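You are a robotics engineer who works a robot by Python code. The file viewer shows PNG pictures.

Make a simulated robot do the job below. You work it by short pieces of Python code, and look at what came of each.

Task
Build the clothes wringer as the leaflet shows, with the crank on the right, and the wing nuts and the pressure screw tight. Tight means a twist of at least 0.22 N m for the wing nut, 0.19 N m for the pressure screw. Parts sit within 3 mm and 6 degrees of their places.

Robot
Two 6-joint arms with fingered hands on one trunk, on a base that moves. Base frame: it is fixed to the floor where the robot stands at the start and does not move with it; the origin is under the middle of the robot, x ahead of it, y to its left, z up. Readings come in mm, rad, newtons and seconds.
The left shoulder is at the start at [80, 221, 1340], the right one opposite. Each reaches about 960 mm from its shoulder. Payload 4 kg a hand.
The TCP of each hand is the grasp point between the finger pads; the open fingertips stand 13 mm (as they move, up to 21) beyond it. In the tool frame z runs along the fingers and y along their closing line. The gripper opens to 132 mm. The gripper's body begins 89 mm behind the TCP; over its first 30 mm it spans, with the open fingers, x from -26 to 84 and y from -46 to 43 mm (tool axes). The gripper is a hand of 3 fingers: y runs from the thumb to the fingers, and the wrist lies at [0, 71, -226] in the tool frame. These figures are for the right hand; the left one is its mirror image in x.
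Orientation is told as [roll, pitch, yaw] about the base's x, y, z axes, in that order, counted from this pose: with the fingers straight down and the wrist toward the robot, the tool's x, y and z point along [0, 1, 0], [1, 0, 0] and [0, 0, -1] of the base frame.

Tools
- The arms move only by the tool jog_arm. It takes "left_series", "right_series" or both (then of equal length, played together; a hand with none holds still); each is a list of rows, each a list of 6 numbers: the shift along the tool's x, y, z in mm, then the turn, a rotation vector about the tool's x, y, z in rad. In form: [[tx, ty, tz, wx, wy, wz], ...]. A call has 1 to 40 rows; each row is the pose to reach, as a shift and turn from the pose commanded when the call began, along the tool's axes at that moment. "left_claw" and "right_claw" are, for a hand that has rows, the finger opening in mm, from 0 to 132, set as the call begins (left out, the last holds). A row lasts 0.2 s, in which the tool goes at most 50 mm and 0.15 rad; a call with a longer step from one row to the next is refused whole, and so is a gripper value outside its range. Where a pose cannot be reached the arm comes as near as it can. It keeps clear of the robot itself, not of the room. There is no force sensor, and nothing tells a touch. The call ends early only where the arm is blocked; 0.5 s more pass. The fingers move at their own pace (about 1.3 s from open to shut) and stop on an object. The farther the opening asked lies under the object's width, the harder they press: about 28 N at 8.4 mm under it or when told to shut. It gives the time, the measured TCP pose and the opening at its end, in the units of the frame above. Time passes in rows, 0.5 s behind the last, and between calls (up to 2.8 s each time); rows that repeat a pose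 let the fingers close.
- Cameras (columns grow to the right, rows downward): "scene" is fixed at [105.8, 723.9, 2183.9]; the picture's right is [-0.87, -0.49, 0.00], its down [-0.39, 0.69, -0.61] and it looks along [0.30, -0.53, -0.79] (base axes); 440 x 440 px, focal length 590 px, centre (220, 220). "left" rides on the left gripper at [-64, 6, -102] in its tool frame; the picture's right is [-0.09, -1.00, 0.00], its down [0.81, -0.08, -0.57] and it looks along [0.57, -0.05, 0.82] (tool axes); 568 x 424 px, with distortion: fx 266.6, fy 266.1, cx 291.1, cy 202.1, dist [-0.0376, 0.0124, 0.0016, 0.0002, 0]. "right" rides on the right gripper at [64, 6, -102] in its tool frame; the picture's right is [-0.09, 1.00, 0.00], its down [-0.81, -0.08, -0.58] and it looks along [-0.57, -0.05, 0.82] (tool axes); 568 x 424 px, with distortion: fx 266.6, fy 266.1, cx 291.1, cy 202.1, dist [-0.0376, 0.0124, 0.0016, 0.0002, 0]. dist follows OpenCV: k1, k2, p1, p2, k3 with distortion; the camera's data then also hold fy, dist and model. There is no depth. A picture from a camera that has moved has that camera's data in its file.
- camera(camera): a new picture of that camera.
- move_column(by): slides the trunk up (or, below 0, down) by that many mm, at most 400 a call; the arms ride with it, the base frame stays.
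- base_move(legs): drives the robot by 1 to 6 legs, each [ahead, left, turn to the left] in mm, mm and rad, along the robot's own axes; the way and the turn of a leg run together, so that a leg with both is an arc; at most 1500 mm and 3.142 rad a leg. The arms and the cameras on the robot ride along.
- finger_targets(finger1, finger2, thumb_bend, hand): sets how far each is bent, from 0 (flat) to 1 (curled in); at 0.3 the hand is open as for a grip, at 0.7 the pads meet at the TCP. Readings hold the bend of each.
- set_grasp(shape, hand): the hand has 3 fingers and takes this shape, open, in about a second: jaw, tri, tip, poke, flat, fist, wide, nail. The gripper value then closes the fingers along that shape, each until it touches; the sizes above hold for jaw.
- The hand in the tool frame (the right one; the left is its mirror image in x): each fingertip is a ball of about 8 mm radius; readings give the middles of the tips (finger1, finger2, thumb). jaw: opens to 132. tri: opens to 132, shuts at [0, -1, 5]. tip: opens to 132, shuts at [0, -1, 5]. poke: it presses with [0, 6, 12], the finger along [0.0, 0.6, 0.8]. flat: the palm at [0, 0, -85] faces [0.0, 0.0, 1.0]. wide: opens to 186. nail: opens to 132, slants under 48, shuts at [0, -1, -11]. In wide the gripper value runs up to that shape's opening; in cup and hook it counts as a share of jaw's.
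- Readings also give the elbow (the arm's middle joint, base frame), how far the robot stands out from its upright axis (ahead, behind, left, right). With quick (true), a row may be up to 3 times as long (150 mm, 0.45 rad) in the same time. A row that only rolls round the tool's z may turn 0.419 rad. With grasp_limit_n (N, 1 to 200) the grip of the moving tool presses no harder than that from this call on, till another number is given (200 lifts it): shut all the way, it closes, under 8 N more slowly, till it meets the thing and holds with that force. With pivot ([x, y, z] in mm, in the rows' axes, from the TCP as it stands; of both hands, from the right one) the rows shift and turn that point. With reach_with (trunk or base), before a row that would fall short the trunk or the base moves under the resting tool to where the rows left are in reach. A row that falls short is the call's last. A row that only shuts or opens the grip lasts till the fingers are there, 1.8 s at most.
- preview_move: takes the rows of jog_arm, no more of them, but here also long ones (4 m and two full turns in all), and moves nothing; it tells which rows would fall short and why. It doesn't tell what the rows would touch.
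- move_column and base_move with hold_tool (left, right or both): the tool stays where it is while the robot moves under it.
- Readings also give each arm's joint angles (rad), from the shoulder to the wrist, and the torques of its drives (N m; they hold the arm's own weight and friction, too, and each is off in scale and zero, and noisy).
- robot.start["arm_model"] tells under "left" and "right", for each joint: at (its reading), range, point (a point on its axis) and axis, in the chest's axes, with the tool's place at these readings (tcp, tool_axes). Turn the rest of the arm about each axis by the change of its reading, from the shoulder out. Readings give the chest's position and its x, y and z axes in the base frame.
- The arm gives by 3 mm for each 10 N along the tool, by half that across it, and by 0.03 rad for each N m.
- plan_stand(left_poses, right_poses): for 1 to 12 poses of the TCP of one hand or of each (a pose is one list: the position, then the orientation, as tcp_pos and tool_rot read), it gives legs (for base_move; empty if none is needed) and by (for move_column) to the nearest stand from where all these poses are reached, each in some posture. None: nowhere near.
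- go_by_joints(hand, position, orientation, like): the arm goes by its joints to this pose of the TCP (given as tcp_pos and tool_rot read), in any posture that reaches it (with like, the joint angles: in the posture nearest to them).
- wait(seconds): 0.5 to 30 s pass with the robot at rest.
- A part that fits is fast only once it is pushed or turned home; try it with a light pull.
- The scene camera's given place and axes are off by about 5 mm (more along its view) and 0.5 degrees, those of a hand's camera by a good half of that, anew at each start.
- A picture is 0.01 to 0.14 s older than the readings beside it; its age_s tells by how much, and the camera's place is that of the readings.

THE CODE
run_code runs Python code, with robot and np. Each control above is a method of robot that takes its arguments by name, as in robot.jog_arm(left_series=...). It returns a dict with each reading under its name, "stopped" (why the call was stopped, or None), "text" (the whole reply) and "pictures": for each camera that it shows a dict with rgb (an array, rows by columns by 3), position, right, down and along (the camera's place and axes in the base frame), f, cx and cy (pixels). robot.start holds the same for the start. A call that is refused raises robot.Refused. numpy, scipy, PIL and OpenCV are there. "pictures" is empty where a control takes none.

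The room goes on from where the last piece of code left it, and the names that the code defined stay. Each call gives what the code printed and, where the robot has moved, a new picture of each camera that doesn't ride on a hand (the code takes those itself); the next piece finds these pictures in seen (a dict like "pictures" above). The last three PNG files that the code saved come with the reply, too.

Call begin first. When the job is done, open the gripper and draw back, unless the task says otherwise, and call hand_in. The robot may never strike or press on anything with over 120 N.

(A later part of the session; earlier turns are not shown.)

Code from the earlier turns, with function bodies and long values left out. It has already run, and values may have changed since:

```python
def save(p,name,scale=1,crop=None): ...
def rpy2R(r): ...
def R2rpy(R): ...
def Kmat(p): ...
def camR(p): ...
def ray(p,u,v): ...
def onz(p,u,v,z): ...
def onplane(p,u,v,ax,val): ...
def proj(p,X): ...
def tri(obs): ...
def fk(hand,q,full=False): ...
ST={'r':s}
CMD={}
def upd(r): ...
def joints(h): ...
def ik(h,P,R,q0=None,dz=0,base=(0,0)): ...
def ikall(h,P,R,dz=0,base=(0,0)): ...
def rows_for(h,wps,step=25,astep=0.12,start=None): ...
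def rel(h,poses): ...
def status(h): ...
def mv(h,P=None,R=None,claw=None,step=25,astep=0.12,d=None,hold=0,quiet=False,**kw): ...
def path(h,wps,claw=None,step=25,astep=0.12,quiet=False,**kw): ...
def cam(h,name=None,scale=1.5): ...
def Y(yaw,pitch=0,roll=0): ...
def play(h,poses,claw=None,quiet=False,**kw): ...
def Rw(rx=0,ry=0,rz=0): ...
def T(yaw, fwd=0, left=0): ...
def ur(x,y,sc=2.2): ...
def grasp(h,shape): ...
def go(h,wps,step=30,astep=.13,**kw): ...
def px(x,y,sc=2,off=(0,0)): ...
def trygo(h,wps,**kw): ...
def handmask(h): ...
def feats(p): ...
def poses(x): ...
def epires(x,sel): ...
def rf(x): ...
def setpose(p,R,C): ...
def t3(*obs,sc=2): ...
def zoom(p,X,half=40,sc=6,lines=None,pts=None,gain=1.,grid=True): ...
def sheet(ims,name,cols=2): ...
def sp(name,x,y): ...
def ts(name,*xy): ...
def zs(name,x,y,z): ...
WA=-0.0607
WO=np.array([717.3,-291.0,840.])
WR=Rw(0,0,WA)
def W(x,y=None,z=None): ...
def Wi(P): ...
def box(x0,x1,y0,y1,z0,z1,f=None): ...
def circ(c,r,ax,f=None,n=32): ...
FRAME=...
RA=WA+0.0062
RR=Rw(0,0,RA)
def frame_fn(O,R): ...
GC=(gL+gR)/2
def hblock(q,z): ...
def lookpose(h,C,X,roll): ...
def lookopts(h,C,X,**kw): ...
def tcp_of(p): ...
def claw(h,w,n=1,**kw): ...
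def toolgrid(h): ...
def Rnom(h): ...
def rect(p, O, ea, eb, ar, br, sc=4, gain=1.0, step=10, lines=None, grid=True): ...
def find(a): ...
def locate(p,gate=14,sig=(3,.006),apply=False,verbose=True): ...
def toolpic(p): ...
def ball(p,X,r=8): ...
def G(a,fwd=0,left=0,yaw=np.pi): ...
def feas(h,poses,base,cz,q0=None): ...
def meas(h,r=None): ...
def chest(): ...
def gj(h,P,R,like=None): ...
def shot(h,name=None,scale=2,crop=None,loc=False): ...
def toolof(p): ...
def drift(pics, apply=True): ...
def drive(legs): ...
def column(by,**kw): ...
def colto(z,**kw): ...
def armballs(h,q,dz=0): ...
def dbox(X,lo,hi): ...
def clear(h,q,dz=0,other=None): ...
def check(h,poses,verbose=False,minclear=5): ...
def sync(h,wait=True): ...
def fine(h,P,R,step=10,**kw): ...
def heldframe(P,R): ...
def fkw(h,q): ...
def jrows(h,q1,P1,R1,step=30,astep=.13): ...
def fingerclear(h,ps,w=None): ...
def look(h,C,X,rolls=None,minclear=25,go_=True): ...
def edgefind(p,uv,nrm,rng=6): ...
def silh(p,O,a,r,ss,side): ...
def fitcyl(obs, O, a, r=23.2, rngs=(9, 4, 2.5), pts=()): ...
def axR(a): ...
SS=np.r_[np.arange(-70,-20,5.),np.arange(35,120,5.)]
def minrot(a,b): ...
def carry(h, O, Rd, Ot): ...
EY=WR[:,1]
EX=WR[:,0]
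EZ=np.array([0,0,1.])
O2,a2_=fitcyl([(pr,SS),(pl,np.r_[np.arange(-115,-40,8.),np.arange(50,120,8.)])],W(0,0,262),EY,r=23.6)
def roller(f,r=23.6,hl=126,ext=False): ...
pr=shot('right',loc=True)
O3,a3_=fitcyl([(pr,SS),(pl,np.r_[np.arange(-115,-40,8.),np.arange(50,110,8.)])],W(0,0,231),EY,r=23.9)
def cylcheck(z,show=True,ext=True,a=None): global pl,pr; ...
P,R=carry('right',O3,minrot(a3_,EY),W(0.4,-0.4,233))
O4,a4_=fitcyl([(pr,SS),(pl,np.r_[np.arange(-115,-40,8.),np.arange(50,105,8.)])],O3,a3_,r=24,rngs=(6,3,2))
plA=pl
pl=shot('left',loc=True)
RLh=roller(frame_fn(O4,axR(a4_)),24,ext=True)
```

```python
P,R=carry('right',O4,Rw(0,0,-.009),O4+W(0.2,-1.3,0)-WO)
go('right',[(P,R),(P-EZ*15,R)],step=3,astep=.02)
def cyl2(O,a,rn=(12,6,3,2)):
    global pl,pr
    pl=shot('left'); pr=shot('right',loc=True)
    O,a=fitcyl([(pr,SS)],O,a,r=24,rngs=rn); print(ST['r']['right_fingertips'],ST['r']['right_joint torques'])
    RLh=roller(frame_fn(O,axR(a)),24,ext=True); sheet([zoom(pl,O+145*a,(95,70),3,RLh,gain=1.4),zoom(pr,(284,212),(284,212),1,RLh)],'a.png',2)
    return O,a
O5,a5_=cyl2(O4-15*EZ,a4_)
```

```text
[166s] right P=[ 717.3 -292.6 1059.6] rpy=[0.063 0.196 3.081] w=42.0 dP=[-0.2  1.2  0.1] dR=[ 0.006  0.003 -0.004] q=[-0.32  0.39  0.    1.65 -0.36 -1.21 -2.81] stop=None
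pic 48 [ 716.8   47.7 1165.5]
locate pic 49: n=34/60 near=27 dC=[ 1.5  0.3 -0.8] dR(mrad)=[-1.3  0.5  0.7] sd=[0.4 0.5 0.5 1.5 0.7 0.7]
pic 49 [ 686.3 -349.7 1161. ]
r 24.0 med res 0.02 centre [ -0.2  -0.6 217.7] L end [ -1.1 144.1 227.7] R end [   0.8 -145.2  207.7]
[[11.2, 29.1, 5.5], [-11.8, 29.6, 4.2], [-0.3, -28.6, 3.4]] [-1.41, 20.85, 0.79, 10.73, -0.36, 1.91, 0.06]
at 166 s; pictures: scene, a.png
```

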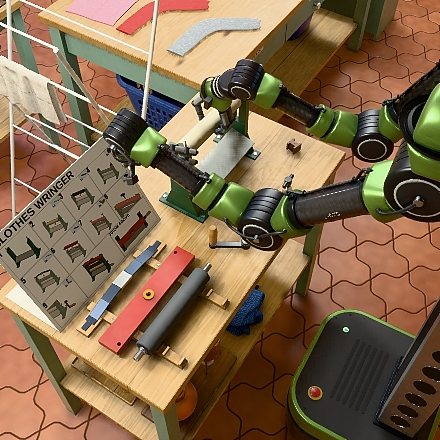

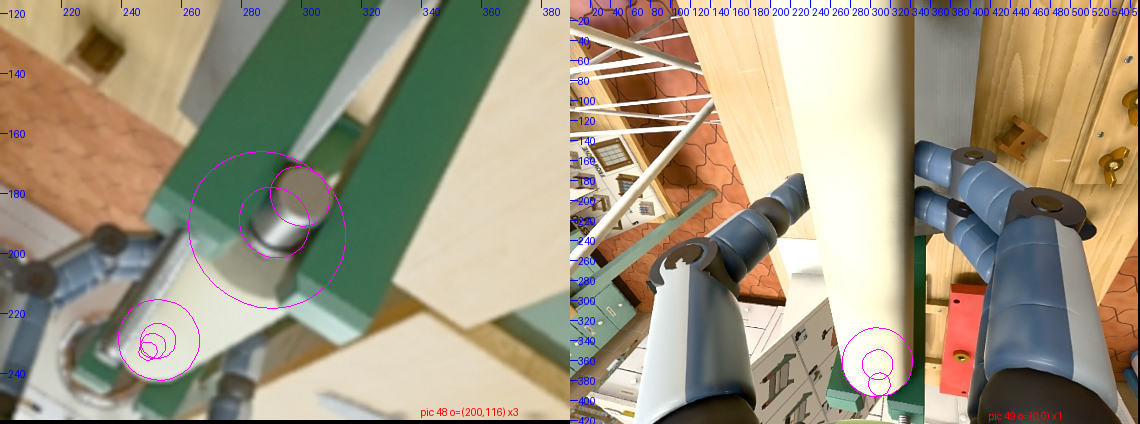

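```python
P,R=carry('right',O5,Rw(0,0,-.006),O5+W(0,-.8,0)-WO)
go('right',[(P-EZ*30,R)],step=5)
O5,a5_=cyl2(O5-30*EZ,a5_)
if a5_[2]<.085:
    go('right',[(CMD['right'][0]-EZ*35,None)],step=5)
    O5,a5_=cyl2(O5-35*EZ,a5_)
```

```text
[168s] right P=[ 717.  -296.1 1028.6] rpy=[0.073 0.195 3.08 ] w=42.0 dP=[-0.4 -1.5 -0.9] dR=[-0.003  0.005 -0.001] q=[-0.32  0.37  0.    1.6  -0.38 -1.14 -2.78] stop=None
pic 50 [ 716.9   48.2 1165.4]
locate pic 51: n=29/49 near=23 dC=[ 0.5 -0.3 -0.1] dR(mrad)=[-0.4  1.3 -1. ] sd=[0.4 0.4 0.4 1.2 0.8 0.7]
pic 51 [ 685.9 -351.  1130.8]
r 24.0 med res 0.02 centre [ -0.3  -0.6 186.6] L end [ -0.8 144.4 186.1] R end [   0.2 -145.6  187.2]
[[11.2, 29.1, 5.5], [-11.8, 29.4, 4.8], [-0.3, -28.6, 3.4]] [0.24, 20.46, 0.84, 11.25, -0.79, 1.49, 0.02]
[170s] right P=[ 717.  -295.9  994.6] rpy=[0.076 0.194 3.086] w=41.8 dP=[-0.4 -1.3  0.1] dR=[-0.006  0.006  0.004] q=[-0.31  0.35  0.    1.52 -0.4  -1.06 -2.74] stop=None
pic 52 [ 717.    48.2 1165.3]
locate pic 53: n=14/34 near=11 dC=[ 0.1  0.7 -0.9] dR(mrad)=[ 2.2 -1.   0.3] sd=[0.5 0.5 0.6 1.8 1.1 0.9]
pic 53 [ 686.1 -351.4 1097. ]
r 24.0 med res 0.05 centre [ -0.4  -0.6 152.1] L end [ -1.  143.5 136. ] R end [   0.3 -144.7  168.2]
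[[12.7, 28.5, 4.1], [-11.5, 29.7, 4.8], [-0.3, -28.6, 3.4]] [-0.52, 19.6, 0.74, 10.86, -0.68, 1.34, 0.19]
at 170 s; pictures: scene, a.png
```

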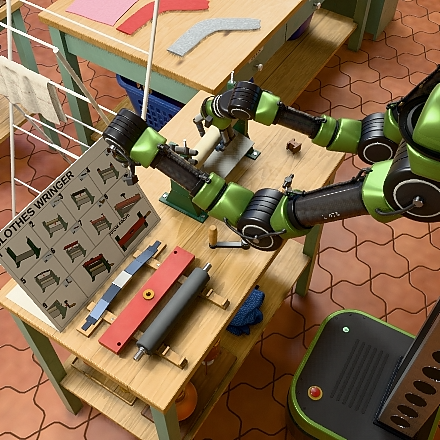

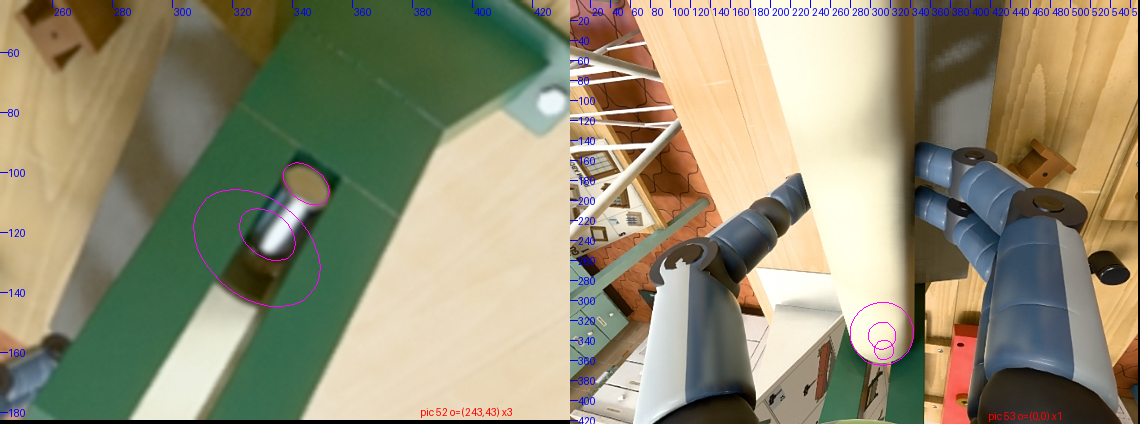

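```python
P,R=carry('right',O5,Rw(.06,0,0),O5+W(0,1.4,0)-WO)
go('right',[(CMD['right'][0]+EY*1.4,None),(P-EZ*21,R)],step=3,astep=.015)
O5,a5_=cyl2(W(0,0,131),EY,rn=(20,10,5,3,2))
```

```text
[172s] right P=[ 715.6 -293.7  971.7] rpy=[0.008 0.19  3.069] w=41.7 dP=[-1.9 -0.4 -1.6] dR=[0.001 0.005 0.001] q=[-0.3   0.33  0.    1.49 -0.35 -0.99 -2.71] stop=None
pic 54 [ 717.    47.9 1165.3]
locate pic 55: n=20/43 near=11 dC=[0.4 0.4 0.9] dR(mrad)=[-4.2 -1.   3. ] sd=[0.4 0.5 0.7 2.1 0.7 0.8]
pic 55 [ 686.1 -354.6 1071.9]
r 24.01 med res 0.2 centre [ -2.5  -0.5 135. ] L end [-10.2 143.8 146.8] R end [   5.1 -144.8  123.3]
[[12.7, 28.5, 4.1], [-11.3, 29.2, 5.6], [-0.3, -28.6, 3.4]] [-1.29, 18.72, 0.75, 10.8, -0.22, 1.27, 0.1]
at 172 s; pictures: scene, a.png
```

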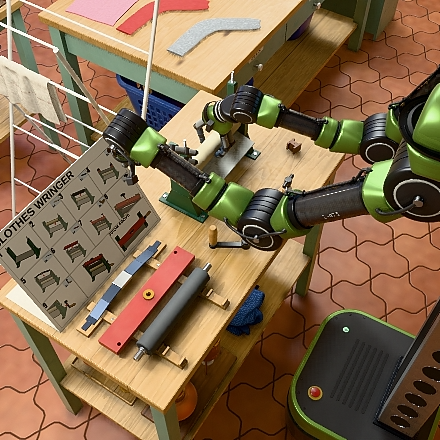

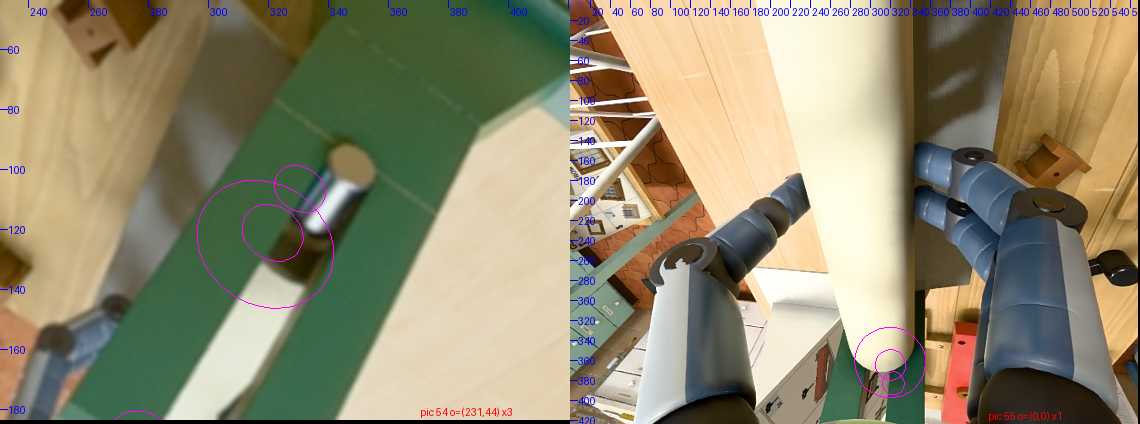

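```python
O5,a5_=fitcyl([(pr,SS)],W(0,0,130),minrot(EY,EY-EZ*.02)@EY,r=24,rngs=(4,3,2))
go('right',[(CMD['right'][0]-EZ*3+EX*1,None)],step=2)
O5,a5_=cyl2(O5-2*EZ,a5_,rn=(4,3,2))
```

```text
r 24.0 med res 0.03 centre [ -0.3  -0.  131. ] L end [ -1.4 145.  130.7] R end [   0.8 -145.   131.2]
[173s] right P=[ 717.5 -294.3  972. ] rpy=[0.009 0.19  3.066] w=41.7 dP=[-1.  -0.9  1.7] dR=[-0.     0.005 -0.002] q=[-0.3   0.33  0.    1.48 -0.35 -0.99 -2.71] stop=None
pic 56 [ 715.9   48.1 1166.2]
locate pic 57: n=19/37 near=11 dC=[-0.8 -0.9 -1.5] dR(mrad)=[ 2.9 -0.9  0.3] sd=[0.4 0.5 0.6 1.9 0.8 1. ]
pic 57 [ 685.  -356.1 1069. ]
r 24.0 med res 0.02 centre [ -1.2  -0.  128.7] L end [ -1.8 145.  129.8] R end [  -0.5 -145.   127.7]
[[12.7, 28.5, 4.1], [-11.3, 29.2, 5.6], [-0.3, -28.6, 3.4]] [-0.38, 18.57, 0.91, 9.56, -0.2, 1.37, -0.02]
at 173 s; pictures: scene, a.png
```

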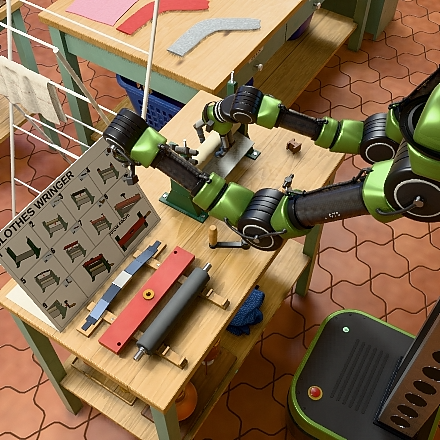

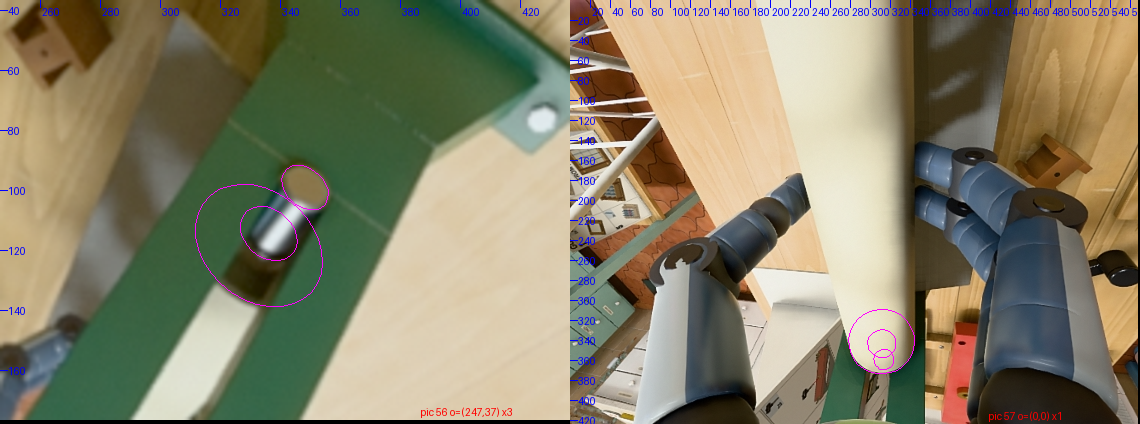

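```python
claw('right',62)
go('right',[(CMD['right'][0]+EZ*60,None)],step=15)
go('right',[(W(-10,0,330),G(WA,.25))],step=25)
pr=shot('right','r0.png',loc=True)
OC,aC=fitcyl([(pr,np.arange(-60,110,6.))],W(0,0,130),EY,r=24,rngs=(4,3,2))
go('left',[(CMD['left'][0]+[-60,100,60],None)])
```

```text
claw 62 -> 62.1 [[12.2, 39.3, 5.2], [-12.6, 39.2, 5.9], [-1.0, -39.7, 3.6]] [0.51, 0.51, 0.51]
[176s] right P=[ 716.  -296.5 1030.7] rpy=[0.011 0.19  3.066] w=62.1 dP=[-2.5 -3.1  0.4] dR=[-0.002  0.005 -0.003] q=[-0.29  0.36  0.    1.61 -0.32 -1.13 -2.77] stop=None
[178s] right P=[ 708.6 -289.3 1168.3] rpy=[-0.001  0.239  3.081] w=62.1 dP=[ 1.3  1.  -1.7] dR=[ 0.002  0.011 -0.   ] q=[-0.3   0.48  0.    1.85 -0.3  -1.43 -2.88] stop=None
locate pic 58: n=157/192 near=114 dC=[ 0.3 -0.2 -0.4] dR(mrad)=[1.1 1.  0.1] sd=[0.3 0.3 0.3 0.6 0.5 0.4]
pic 58 [ 674.9 -352.2 1265.3]
r 24.0 med res 0.03 centre [ -0.4   0.  129.7] L end [ -1.5 145.  132. ] R end [   0.7 -145.   127.4]
[180s] left P=[ 659.2   33.7 1174.2] rpy=[ 0.54  -0.438 -2.943] w=185.2 dP=[-0.1  1.6  0.8] dR=[-0.001  0.002 -0.001] q=[ 0.26  0.63  0.    1.62  0.45 -1.89 -2.68] stop=None
at 180 s; pictures: scene, r0.png
```

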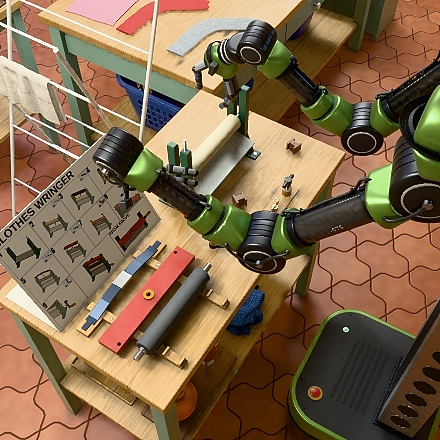

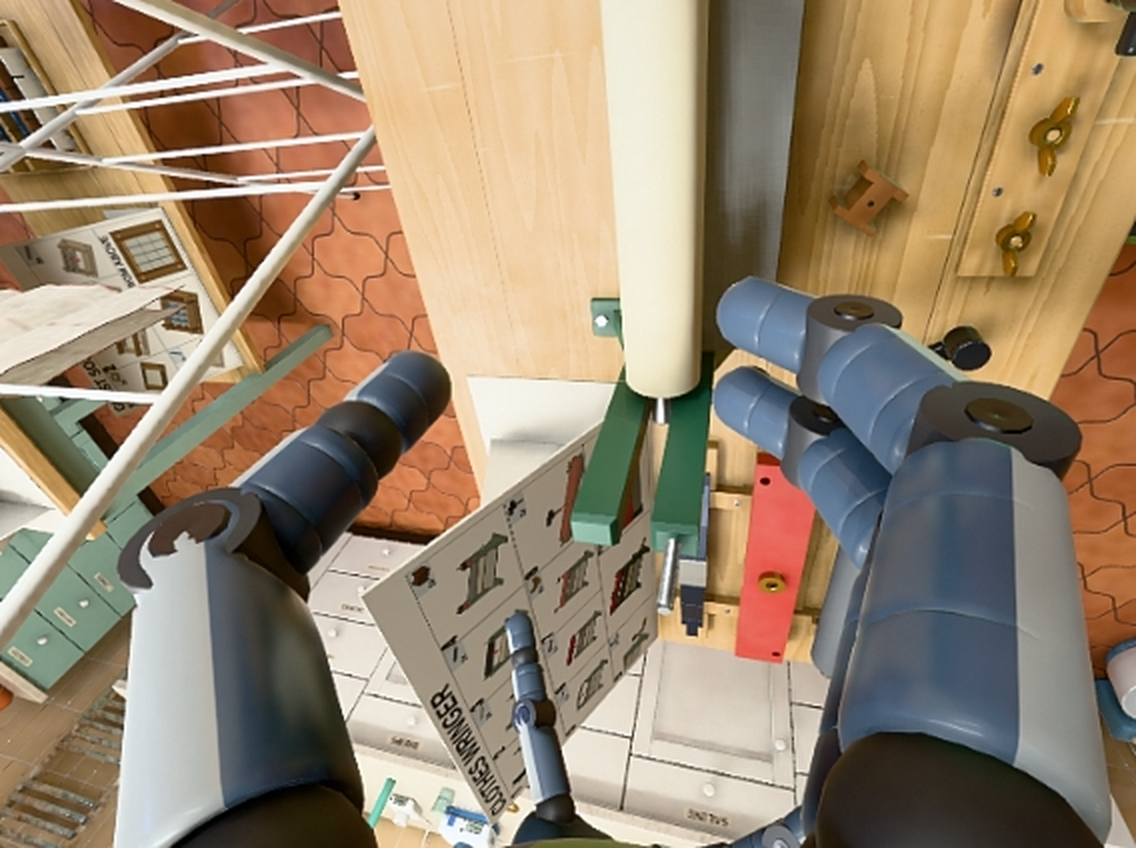

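```python
def goq(h,P,R,minclear=15,q0=None,**kw):
    P=np.array(P,float); q,e,m=ik(h,P,R,q0)
    if e>2e-3: raise RuntimeError(f'no ik {q.round(2)}')
    for ps in (rows_for(h,[(P,R)],30,.13),jrows(h,q,P,R)):
        fc=fingerclear(h,ps)
        if fc[0]>minclear and check(h,ps,minclear=minclear):
            if not play(h,ps,**kw): raise RuntimeError('stopped')
            return
        print('rejected',fc)
    raise RuntimeError('no path')
def parkleft():
    c=chest()[0]; goq('left',[c[0]+205,c[1]+765,c[2]-330],T(-1.2,0.,0.2))
goq('left',[560,250,1180],T(-2.2,0.2,-.1)); parkleft()
go('right',[([540,-150,1170],G(RA,.4))])
colto(1320)
Rg=G(RA,.35); Pg=GC.copy()
go('right',[(Pg+[0,0,110],Rg)],claw=56)
pr=shot('right',loc=True)
OG,aG=fitcyl([(pr,np.arange(-40,115,6.))],GC,RR[:,1],r=24,rngs=(4,3,2)); print(OG,aG,RR[:,1])
zoom(pr,(284,212),(284,212),2,roller(frame_fn(GC,RR),24),pts=[GC]).save('a.png')
```

```text
[182s] left P=[ 560.5  252.8 1181.3] rpy=[ 0.224  0.037 -2.198] w=185.2 dP=[0.5 2.8 1.3] dR=[-0.002 -0.003 -0.003] q=[ 0.53  0.37  0.    2.15 -0.12 -1.76 -2.72] stop=None
[186s] left P=[ 251.9  563.6 1149.9] rpy=[ 0.079  0.189 -1.19 ] w=185.2 dP=[-0.4  1.6  0.9] dR=[ 0.005 -0.004  0.002] q=[ 1.24  0.42  0.    1.92 -0.48 -1.55 -2.6 ] stop=None
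[188s] right P=[ 541.5 -146.8 1167.1] rpy=[-0.002  0.395  3.086] w=62.1 dP=[ 1.5  3.2 -2.9] dR=[ 0.002  0.005 -0.001] q=[-0.83  0.25  0.    2.15 -0.76 -1.52 -2.59] stop=None
None [47.2, -204.6, 1322.9] [-573.0, 267.0]
[194s] right P=[556.9 162.2 987.6] rpy=[-0.001  0.355  3.085] w=55.5 dP=[-1.4 -0.4 -1.2] dR=[ 0.001 -0.005 -0.002] q=[-1.12  0.91  0.    0.92 -0.96 -1.38 -2.  ] stop=None
locate pic 59: n=69/115 near=61 dC=[-0.1  0.7  0.8] dR(mrad)=[-1.6  0.  -0.7] sd=[0.2 0.4 0.2 0.7 0.7 0.9]
pic 59 [ 511.7  100.1 1080.3]
r 24.01 med res 0.25 centre [-187.1  443.3   43.2] L end [-187.2  588.1   35.8] R end [-186.9  298.5   50.7]
[557.452 162.833 883.224] [ 0.06   0.997 -0.051] [0.054 0.999 0.   ]
at 194 s; pictures: scene, a.png
```

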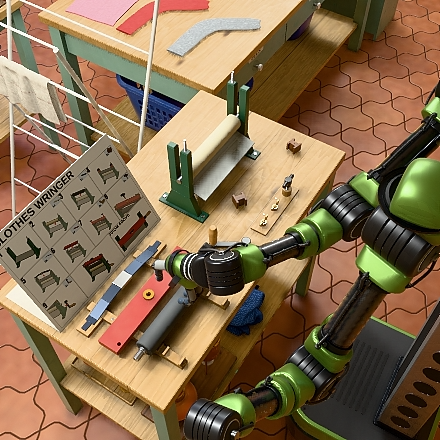

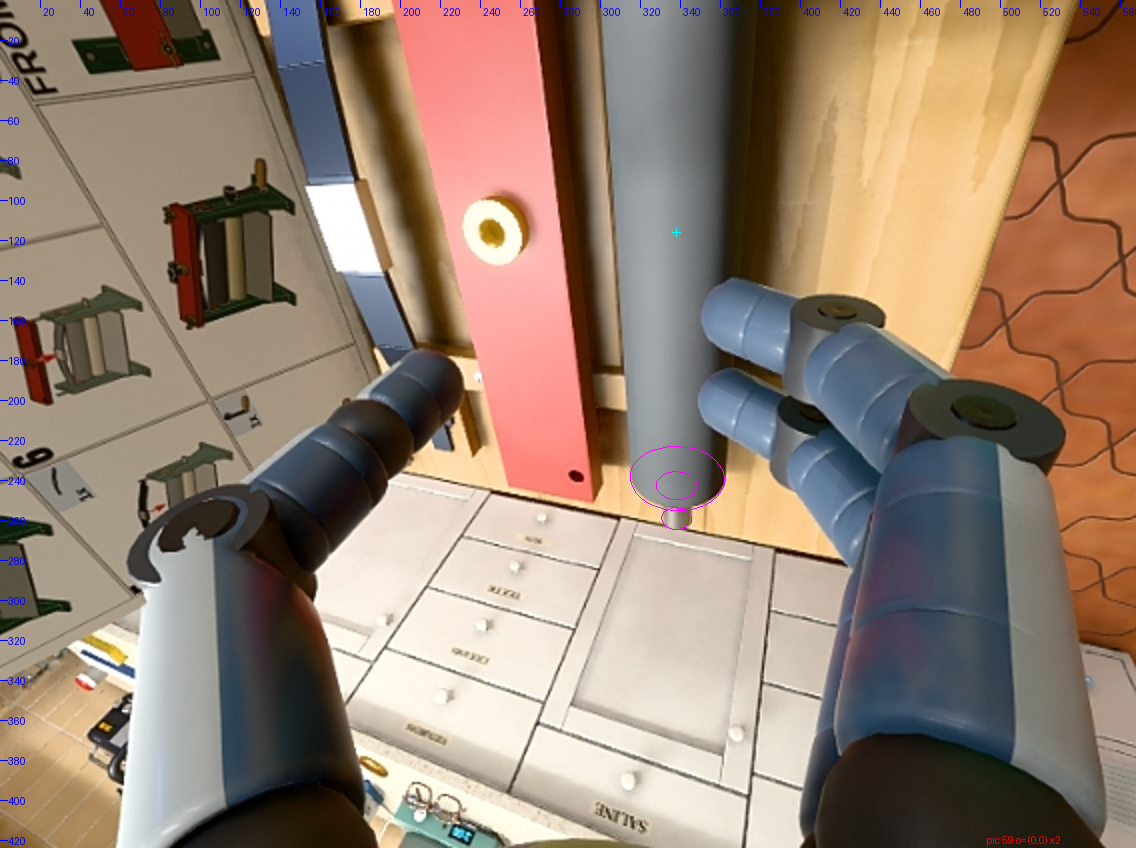

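```python
go('right',[(Pg-Rg[:,2]*45,Rg)],step=20)
fine('right',Pg-Rg[:,2]*18,Rg)
fine('right',Pg,Rg,step=6)
claw('right',30); status('right')
pg=shot('right'); Pm,Rm=meas('right'); HELD=(Rm.T@(GC-Pm),Rm.T@RR); print(HELD[0])
go('right',[(CMD['right'][0]+[0,0,24],None)],step=6)
go('right',[(CMD['right'][0]+[0,0,60],None),([530,60,1020],G(RA,.35))],step=18)
pr=shot('right'); Pt,Rt=toolof(pr)
O1,a1_=fitcyl([(pr,SS)],Pt+Rt@HELD[0],(Rt@HELD[1])[:,1],r=24,rngs=(7,4,2)); print(Rt.T@(O1-Pt),Rt.T@a1_)
zoom(pr,(284,212),(284,212),2,roller(frame_fn(O1,axR(a1_)),24)).save('a.png')
```

```text
[196s] right P=[542.4 162.2 918.7] rpy=[0.001 0.35  3.086] w=55.5 dP=[-0.5 -1.2 -2.3] dR=[-0.001  0.    -0.002] q=[-1.14  0.87  0.    0.81 -0.99 -1.3  -1.86] stop=None
[198s] right P=[552.3 164.8 896.8] rpy=[0.001 0.35  3.086] w=55.5 dP=[0.2 1.9 1.1] dR=[-0.001  0.    -0.002] q=[-1.13  0.9   0.    0.68 -1.01 -1.24 -1.78] stop=None
[201s] right P=[559.4 160.8 876.8] rpy=[0.004 0.35  3.095] w=55.5 dP=[ 1.1 -1.8 -2. ] dR=[-0.004  0.     0.006] q=[-1.12  0.92  0.    0.59 -1.03 -1.19 -1.73] stop=None
claw 30 -> 43.0 [[11.8, 28.1, 4.8], [-12.0, 27.6, 5.0], [-0.1, -29.4, 2.8]] [0.58, 0.58, 0.57]
[202s] right P=[560.4 163.6 875.2] rpy=[0.003 0.348 3.093] w=43.0 dP=[ 2.1  1.  -3.6] dR=[-0.003  0.002  0.004] q=[-1.12  0.92  0.    0.59 -1.03 -1.19 -1.73] stop=None
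pic 60 [515.6  99.3 968.9]
[ 1.134  0.724 -4.052]
[203s] right P=[557.6 160.5 904.7] rpy=[0.004 0.349 3.096] w=42.6 dP=[-0.7 -2.1  1.9] dR=[-0.004  0.001  0.007] q=[-1.12  0.88  0.    0.74 -1.   -1.25 -1.83] stop=None
[206s] right P=[ 531.4   56.5 1022.1] rpy=[0.002 0.349 3.096] w=42.5 dP=[ 1.4 -3.5  2.1] dR=[-0.002  0.001  0.008] q=[-1.08  0.64  0.    1.55 -0.9  -1.55 -2.31] stop=None
pic 61 [ 487.2   -4.  1112.8]
r 24.0 med res 0.02 centre [-207.7  337.1  180.4] L end [-208.5  482.1  180. ] R end [-206.9  192.1  180.9]
[ 1.136  1.26  -0.971] [-1.    -0.005  0.007]
at 206 s; pictures: scene, a.png
```

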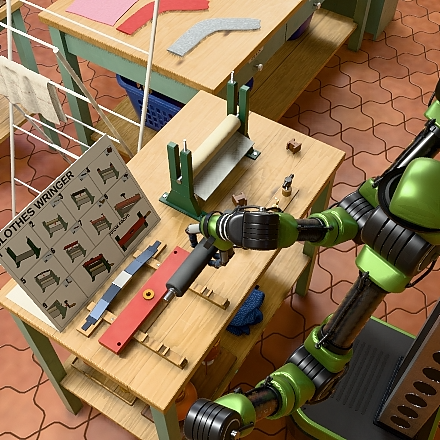

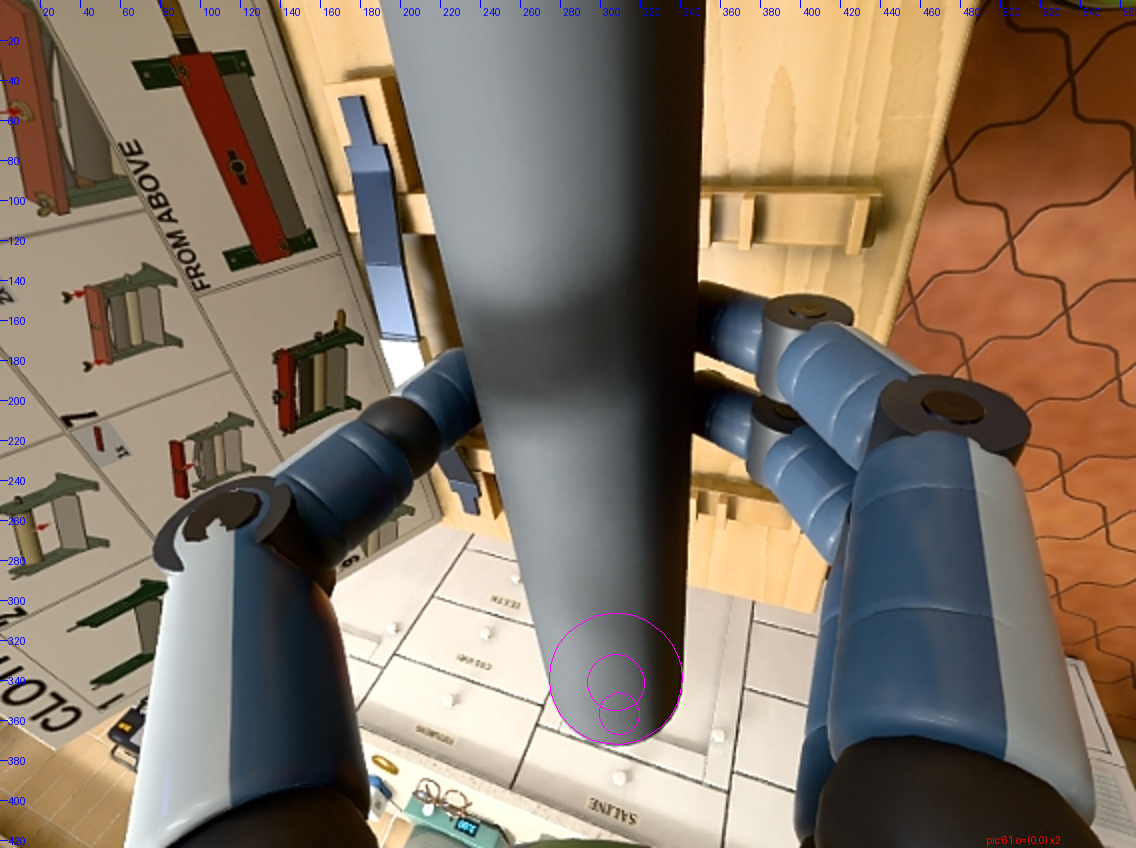

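```python
colto(1480)
go('right',[([580,-200,1170],G(WA,.25)),(W(0,0,315),G(WA,.2))],step=25)
look('left',[500,-110,1150],W(0,120,255))
pl=shot('left',loc=True); pr=shot('right',loc=True); Pt,Rt=toolof(pr)
SL=np.r_[np.arange(-115,-45,8.),np.arange(45,120,8.)]
O1,a1_=fitcyl([(pr,SS)],Pt+Rt@np.array([1.1,1.3,-1]),Rt@np.array([-1,0,0.]),r=24,rngs=(7,4,2)); print(Rt.T@(O1-Pt),Rt.T@a1_)
RLh=roller(frame_fn(O1,axR(a1_)),24)
sheet([rect(pl,W(0,0,0),-EY,EZ,(-170,-100),(230,350),6,1.5),rect(pl,W(0,0,0),-EY,EZ,(-170,-100),(230,350),6,1.5,lines=RLh+FRAME,grid=False)],'a.png'); save(pl,'l0.png',2)
```

```text
None [48.5, -203.7, 1474.9] [-730.0, 110.0]
[213s] right P=[ 716.1 -291.7 1156. ] rpy=[-0.002  0.2    3.078] w=40.8 dP=[-1.2 -0.7  1. ] dR=[ 0.002 -0.    -0.003] q=[-0.29  0.5   0.    1.8  -0.27 -1.43 -2.88] stop=None
margin 0.02 clear (67, 'arm') end q [-0.52  0.11  0.    2.11 -0.86 -1.59 -1.44]
look roll -3.14 [ 616. -142. 1118.] (65, 'arm')
[220s] left P=[ 613.8 -144.3 1115.7] rpy=[ 0.725  0.054 -1.907] w=185.2 dP=[-1.7 -2.  -2. ] dR=[-0.001  0.003 -0.004] q=[-0.53  0.09  0.    2.13 -0.86 -1.6  -1.44] stop=None
locate pic 62: n=203/248 near=195 dC=[-1.8  0.2 -0. ] dR(mrad)=[-1.1 -1.9  0.4] sd=[0.3 0.4 0.4 0.8 1.1 0.9]
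pic 62 [ 498.5 -112.1 1149.1]
locate pic 63: n=85/113 near=62 dC=[0.3 0.1 0.5] dR(mrad)=[-1.2  0.   0.3] sd=[0.4 0.3 0.3 0.8 0.5 0.5]
pic 63 [ 684.8 -357.1 1253. ]
r 24.0 med res 0.09 centre [ -1.7  -3.8 316.2] L end [ -0.5 141.2 316.8] R end [  -2.9 -148.8  315.6]
[ 1.159  0.435 -1.152] [-1.    -0.006  0.   ]
at 220 s; pictures: scene, a.png, l0.png
```

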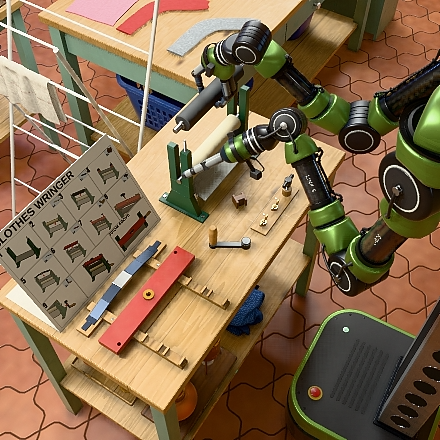

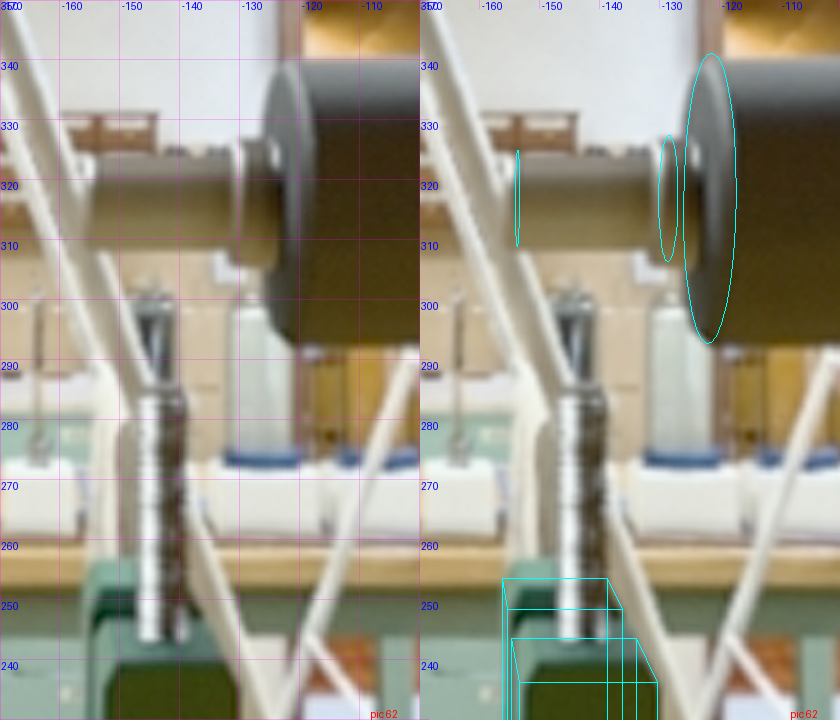

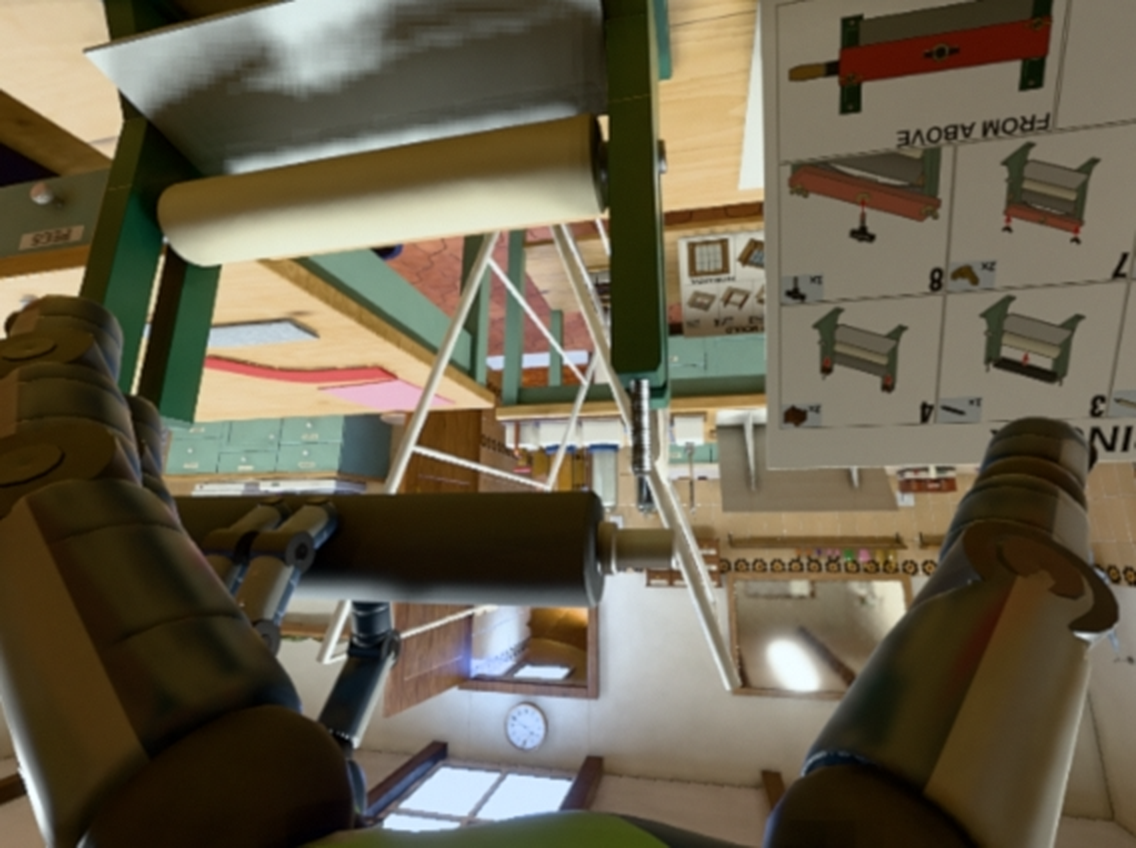

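```python
P,R=carry('right',O1,minrot(a1_,EY),W(0,-0.2,316))
go('right',[(P,R),(P-EZ*55,R)],step=10)
def cyl3(z,a=None):
    global pl,pr
    pl=shot('left',loc=True); pr=shot('right',loc=True); Pt,Rt=toolof(pr)
    O,a=fitcyl([(pr,SS)],Pt+Rt@HELD[0],Rt@HELD[1][:,1],r=24,rngs=(7,4,2))
    globals()['HELD']=(Rt.T@(O-Pt),Rt.T@axR(a)); print(HELD[0],HELD[1][:,1])
    RLh=roller(frame_fn(O,axR(a)),24); zz=int(Wi(O+145*a)[2])
    sheet([rect(pl,W(0,0,0),-EY,EZ,(-170,-100),(zz-60,zz+40),6,1.7),rect(pl,W(0,0,0),-EY,EZ,(-170,-100),(zz-60,zz+40),6,1.7,lines=RLh+FRAME,grid=False)],'a.png')
    return O,a
HELD=(Rt.T@(O1-Pt),Rt.T@axR(a1_))
O2,a2_=cyl3(261)
```

```text
[222s] right P=[ 717.5 -289.3 1098.5] rpy=[0.    0.198 3.088] w=40.8 dP=[-1.7 -1.8 -1.3] dR=[ 0.004  0.002 -0.002] q=[-0.3   0.43  0.    1.72 -0.28 -1.3  -2.84] stop=None
locate pic 64: n=212/260 near=204 dC=[-1.9  0.3  0.1] dR(mrad)=[-1.1 -1.5  0.4] sd=[0.3 0.4 0.4 0.8 1.1 0.9]
pic 64 [ 498.6 -112.  1149.2]
locate pic 65: n=76/98 near=58 dC=[ 0.8 -0.5  0.7] dR(mrad)=[0.6 1.2 0.3] sd=[0.3 0.3 0.3 0.7 0.5 0.5]
pic 65 [ 687.1 -351.3 1196.4]
r 24.0 med res 0.04 centre [ -0.4   2.4 259.1] L end [ -0.5 147.4 258.7] R end [  -0.4 -142.6  259.6]
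[ 1.163  0.467 -0.844] [-1.    -0.005  0.007]
at 222 s; pictures: scene, a.png
```

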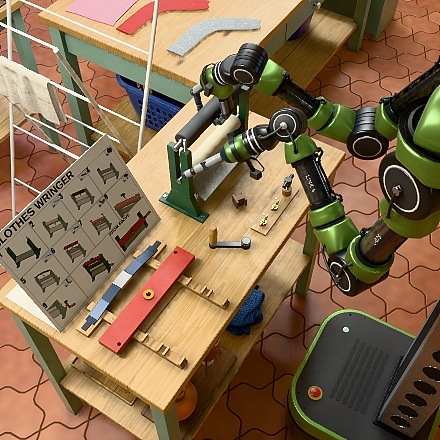

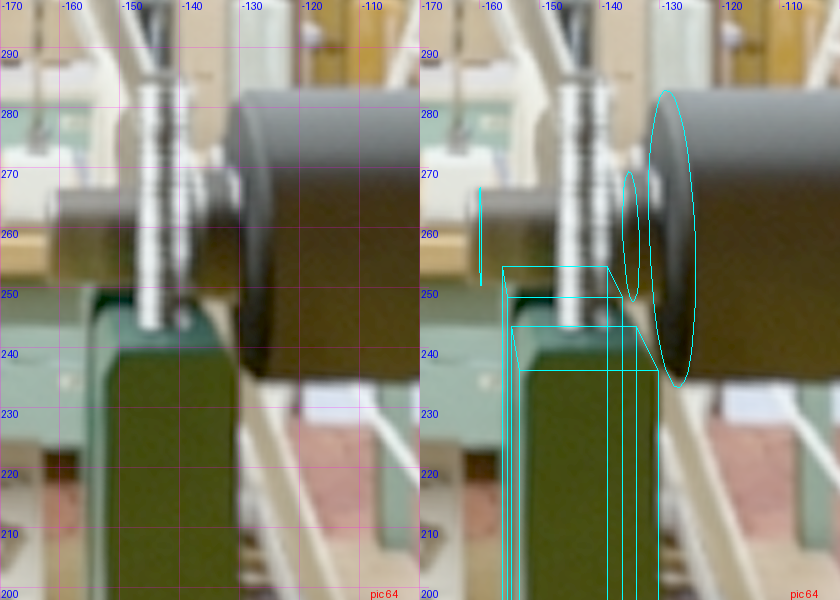

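```python
print('cmd',Wi(CMD['right'][0]).round(1))
for i in range(3):
    upd(robot.wait(seconds=.5)); p=shot('right'); print(Wi(meas('right')[0]).round(1),Wi(toolof(p)[0]).round(1),joints('right'))
mv('right',d=-2.6*EY,quiet=True); print('cmd',Wi(CMD['right'][0]).round(1),Wi(meas('right')[0]).round(1))
for i in range(3):
    p=shot('right'); print(Wi(meas('right')[0]).round(1),Wi(toolof(p)[0]).round(1),joints('right')); upd(robot.wait(seconds=.5))
O2,a2_=cyl3(261)
```

```text
cmd [  1.7   3.6 259.8]
pic 66 [ 686.6 -350.2 1195.9]
[ -0.7   3.9 259.1] [ -0.1   4.4 258. ] [-0.3    0.433  0.     1.721 -0.283 -1.297 -2.838]
pic 67 [ 686.5 -350.2 1195.9]
[ -0.7   3.9 259.1] [ -0.2   4.4 258. ] [-0.3    0.433  0.     1.721 -0.283 -1.297 -2.838]
pic 68 [ 686.5 -350.2 1195.9]
[ -0.8   3.9 259.1] [ -0.2   4.4 258. ] [-0.3    0.433  0.     1.723 -0.283 -1.297 -2.838]
cmd [  1.7   1.  259.8] [  0.1   1.2 260.5]
pic 69 [ 685.5 -353.3 1197. ]
[  0.1   1.2 260.5] [ -1.2   1.4 259.1] [-0.295  0.433  0.     1.726 -0.278 -1.3   -2.843]
pic 70 [ 685.7 -353.4 1197.1]
[  0.3   1.1 260.6] [ -0.9   1.3 259.2] [-0.295  0.433  0.     1.726 -0.278 -1.299 -2.843]
pic 71 [ 685.7 -353.4 1197.1]
[  0.3   1.1 260.7] [ -0.9   1.3 259.2] [-0.295  0.433  0.     1.726 -0.278 -1.299 -2.843]
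locate pic 72: n=215/255 near=209 dC=[-1.7  0.5  0. ] dR(mrad)=[-1.1 -1.6  0.2] sd=[0.3 0.4 0.5 0.8 1.2 1. ]
pic 72 [ 498.6 -111.9 1149.1]
locate pic 73: n=81/106 near=61 dC=[1.3 0.4 0.3] dR(mrad)=[0.3 0.4 0.6] sd=[0.3 0.3 0.3 0.8 0.5 0.5]
pic 73 [ 687.  -353.1 1197.4]
r 24.0 med res 0.01 centre [ -0.4   0.6 260.2] L end [ -0.3 145.6 259.7] R end [  -0.5 -144.4  260.6]
[ 1.17   0.461 -0.83 ] [-1.    -0.005  0.007]
at 226 s; pictures: scene, a.png
```

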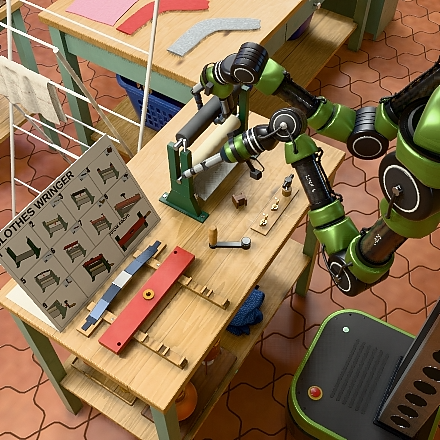

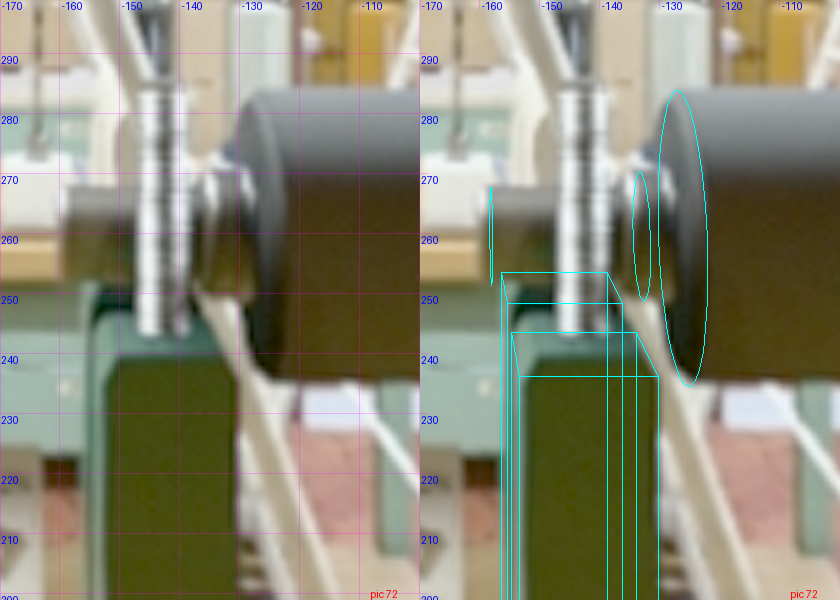

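```python
P,R=carry('right',O2,minrot(a2_,EY),W(0,-0.3,260))
go('right',[(P,R),(P,R),(P-EZ*30,R)],step=3)
O3,a3_=cyl3(230)
if abs(a3_[2])<.03:
    P,R=carry('right',O3,np.eye(3),W(0,-0.3,200)); go('right',[(P,R)],step=3)
    O3,a3_=cyl3(200)
```

```text
[229s] right P=[ 719.  -291.1 1069.6] rpy=[-0.001  0.198  3.087] w=40.8 dP=[-0.3 -0.1 -0. ] dR=[ 0.002  0.002 -0.003] q=[-0.29  0.4   0.    1.68 -0.28 -1.23 -2.82] stop=None
locate pic 74: n=206/251 near=199 dC=[-1.9  0.3  0.1] dR(mrad)=[-1.3 -1.6  0.5] sd=[0.3 0.4 0.4 0.8 1.1 0.9]
pic 74 [ 498.6 -112.1 1149.2]
locate pic 75: n=56/75 near=42 dC=[0.1 0.7 0.1] dR(mrad)=[-0.2  1.8  2. ] sd=[0.3 0.3 0.3 1.  0.6 0.5]
pic 75 [ 688.1 -354.6 1167.7]
r 24.0 med res 0.08 centre [  0.7  -0.8 230.8] L end [ -0.3 144.1 236.2] R end [   1.6 -145.7  225.3]
[ 1.184  0.522 -1.082] [-0.999 -0.006 -0.033]
at 229 s; pictures: scene, a.png
```

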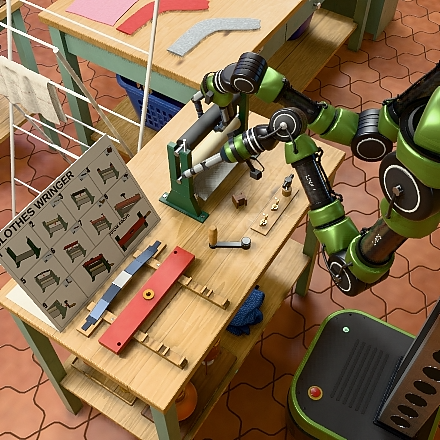

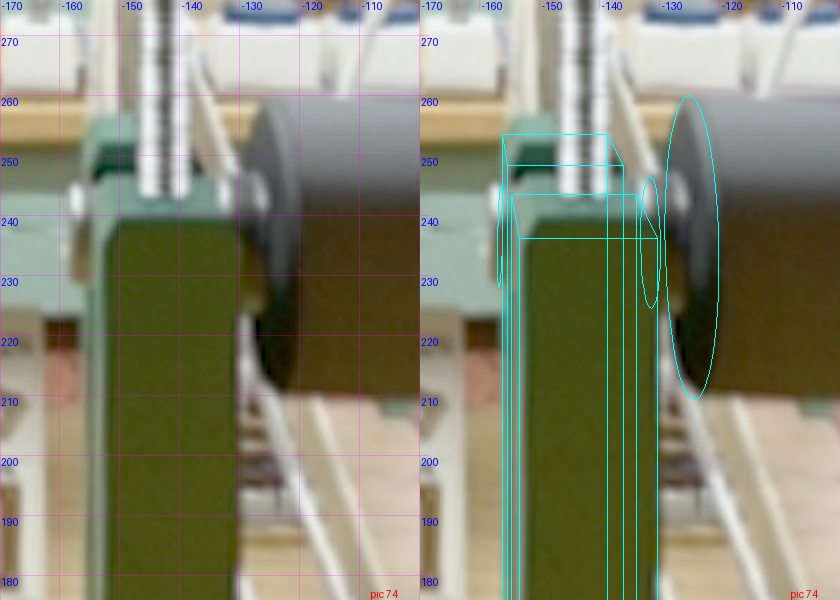

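```python
P,R=carry('right',O3,Rw(0,0,-.003),W(0,-1.4,231)); go('right',[(P,R),(P-EZ*28,R)],step=3)
O3,a3_=cyl3(203)
if abs(a3_[2])<.09:
    P,R=carry('right',O3,np.eye(3),W(0,Wi(O3)[1],178)); go('right',[(P,R)],step=3)
    O3,a3_=cyl3(178)
```

```text
[232s] right P=[ 718.1 -291.8 1041.6] rpy=[-0.001  0.198  3.087] w=40.8 dP=[-0.6 -0.2 -0.3] dR=[0.002 0.002 0.   ] q=[-0.29  0.37  0.    1.64 -0.29 -1.16 -2.8 ] stop=None
locate pic 76: n=224/256 near=216 dC=[-1.8  0.4  0.1] dR(mrad)=[-1.4 -1.5  0.3] sd=[0.3 0.4 0.4 0.7 1.1 0.9]
pic 76 [ 498.7 -112.4 1149.3]
locate pic 77: n=30/43 near=19 dC=[0.3 1.1 0.8] dR(mrad)=[-3.1  0.2  1.7] sd=[0.4 0.4 0.5 1.4 0.6 0.7]
pic 77 [ 687.7 -354.2 1141.2]
r 24.0 med res 0.04 centre [  0.6  -0.7 204.3] L end [ -0.5 144.1 211.5] R end [   1.6 -145.5  197. ]
[ 1.218  0.206 -1.157] [-0.999 -0.008 -0.047]
[234s] right P=[ 718.4 -292.2 1018.1] rpy=[0.    0.2   3.088] w=40.9 dP=[ 0.3 -0.6  2.5] dR=[ 0.001 -0.     0.001] q=[-0.29  0.35  0.    1.59 -0.3  -1.09 -2.78] stop=None
locate pic 78: n=219/256 near=212 dC=[-0.7  0.6  1.7] dR(mrad)=[-1.1 -1.1 -0.6] sd=[0.3 0.4 0.5 0.8 1.1 0.9]
pic 78 [ 498.  -111.9 1149.7]
locate pic 79: n=25/39 near=16 dC=[ 0.   0.1 -0.2] dR(mrad)=[ 0.9 -1.6  1. ] sd=[0.4 0.4 0.6 1.5 0.8 0.8]
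pic 79 [ 686.6 -354.7 1115.3]
r 24.0 med res 0.05 centre [  0.   -1.1 179.1] L end [ -0.5 143.8 181.7] R end [   0.5 -146.1  176.5]
[ 1.228 -0.134 -1.659] [-1.    -0.006 -0.014]
at 234 s; pictures: scene, a.png
```

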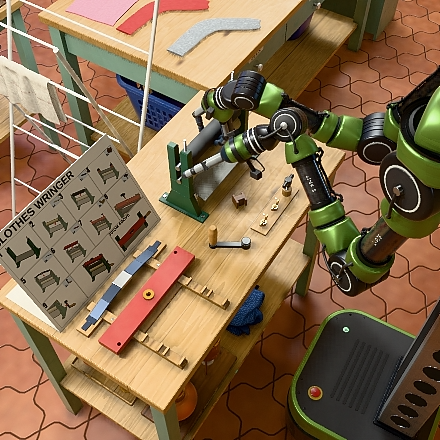

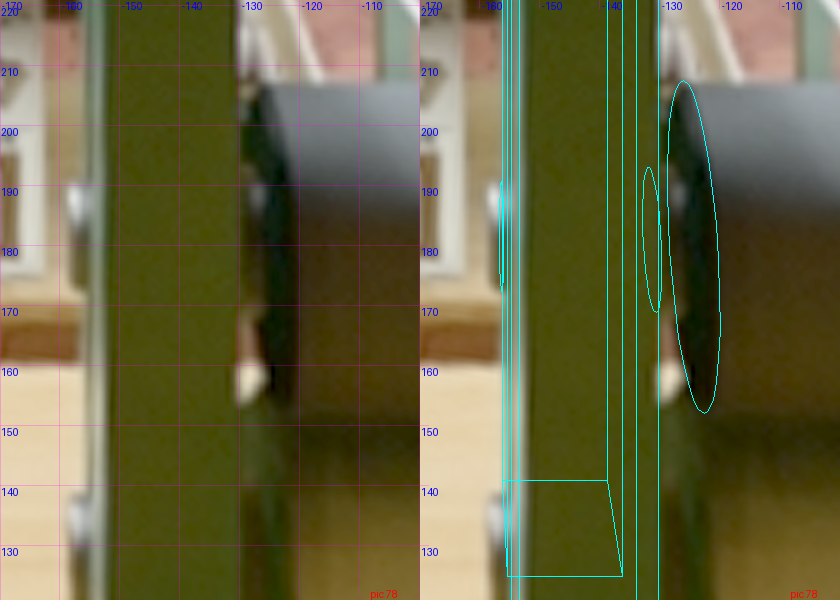

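```python
mv('right',d=[0,0,-1],quiet=True)
claw('right',62)
go('right',[(CMD['right'][0]+EZ*50,None)],step=15)
go('right',[(W(-10,0,320),G(WA,.25))],step=25)
pr=shot('right','r0.png',loc=True); pl=shot('left','l0.png',loc=True)
OG,aG=fitcyl([(pr,np.arange(-60,110,6.))],W(0,0,178),EY,r=24,rngs=(3,2))
RLh=roller(frame_fn(W(0,0,178),WR),24)+roller(frame_fn(W(0,0,130),WR),24)
sheet([rect(pl,W(0,0,0),-EY,EZ,(-170,0),(100,220),5,1.7,lines=RLh,grid=False)],'a.png',1)
```

```text
claw 62 -> 61.3 [[12.0, 38.1, 5.1], [-11.8, 38.3, 5.1], [-0.6, -39.7, 4.6]] [0.52, 0.52, 0.51]
[236s] right P=[ 717.  -292.1 1063.6] rpy=[0.    0.198 3.088] w=62.0 dP=[-1.1 -0.5 -1. ] dR=[0.001 0.002 0.001] q=[-0.29  0.39  0.    1.67 -0.28 -1.21 -2.82] stop=None
[238s] right P=[ 705.4 -292.7 1159.5] rpy=[-0.004  0.25   3.08 ] w=62.0 dP=[-1.9 -2.4 -0.5] dR=[ 0.004 -0.    -0.   ] q=[-0.3   0.46  0.    1.86 -0.29 -1.41 -2.88] stop=None
locate pic 80: n=170/211 near=123 dC=[-0.1 -1.   1.1] dR(mrad)=[1.5 0.8 0.8] sd=[0.3 0.2 0.2 0.5 0.4 0.4]
pic 80 [ 669.4 -355.4 1255.6]
locate pic 81: n=220/256 near=213 dC=[-0.9  0.5  1.5] dR(mrad)=[-0.3 -1.5 -0.3] sd=[0.3 0.4 0.5 0.8 1.2 0.9]
pic 81 [ 498.2 -111.8 1149.2]
r 24.0 med res 0.05 centre [  0.3   0.  176.9] L end [ -0.6 145.  178.3] R end [   1.3 -145.   175.5]
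at 238 s; pictures: scene, r0.png, l0.png, a.png
```

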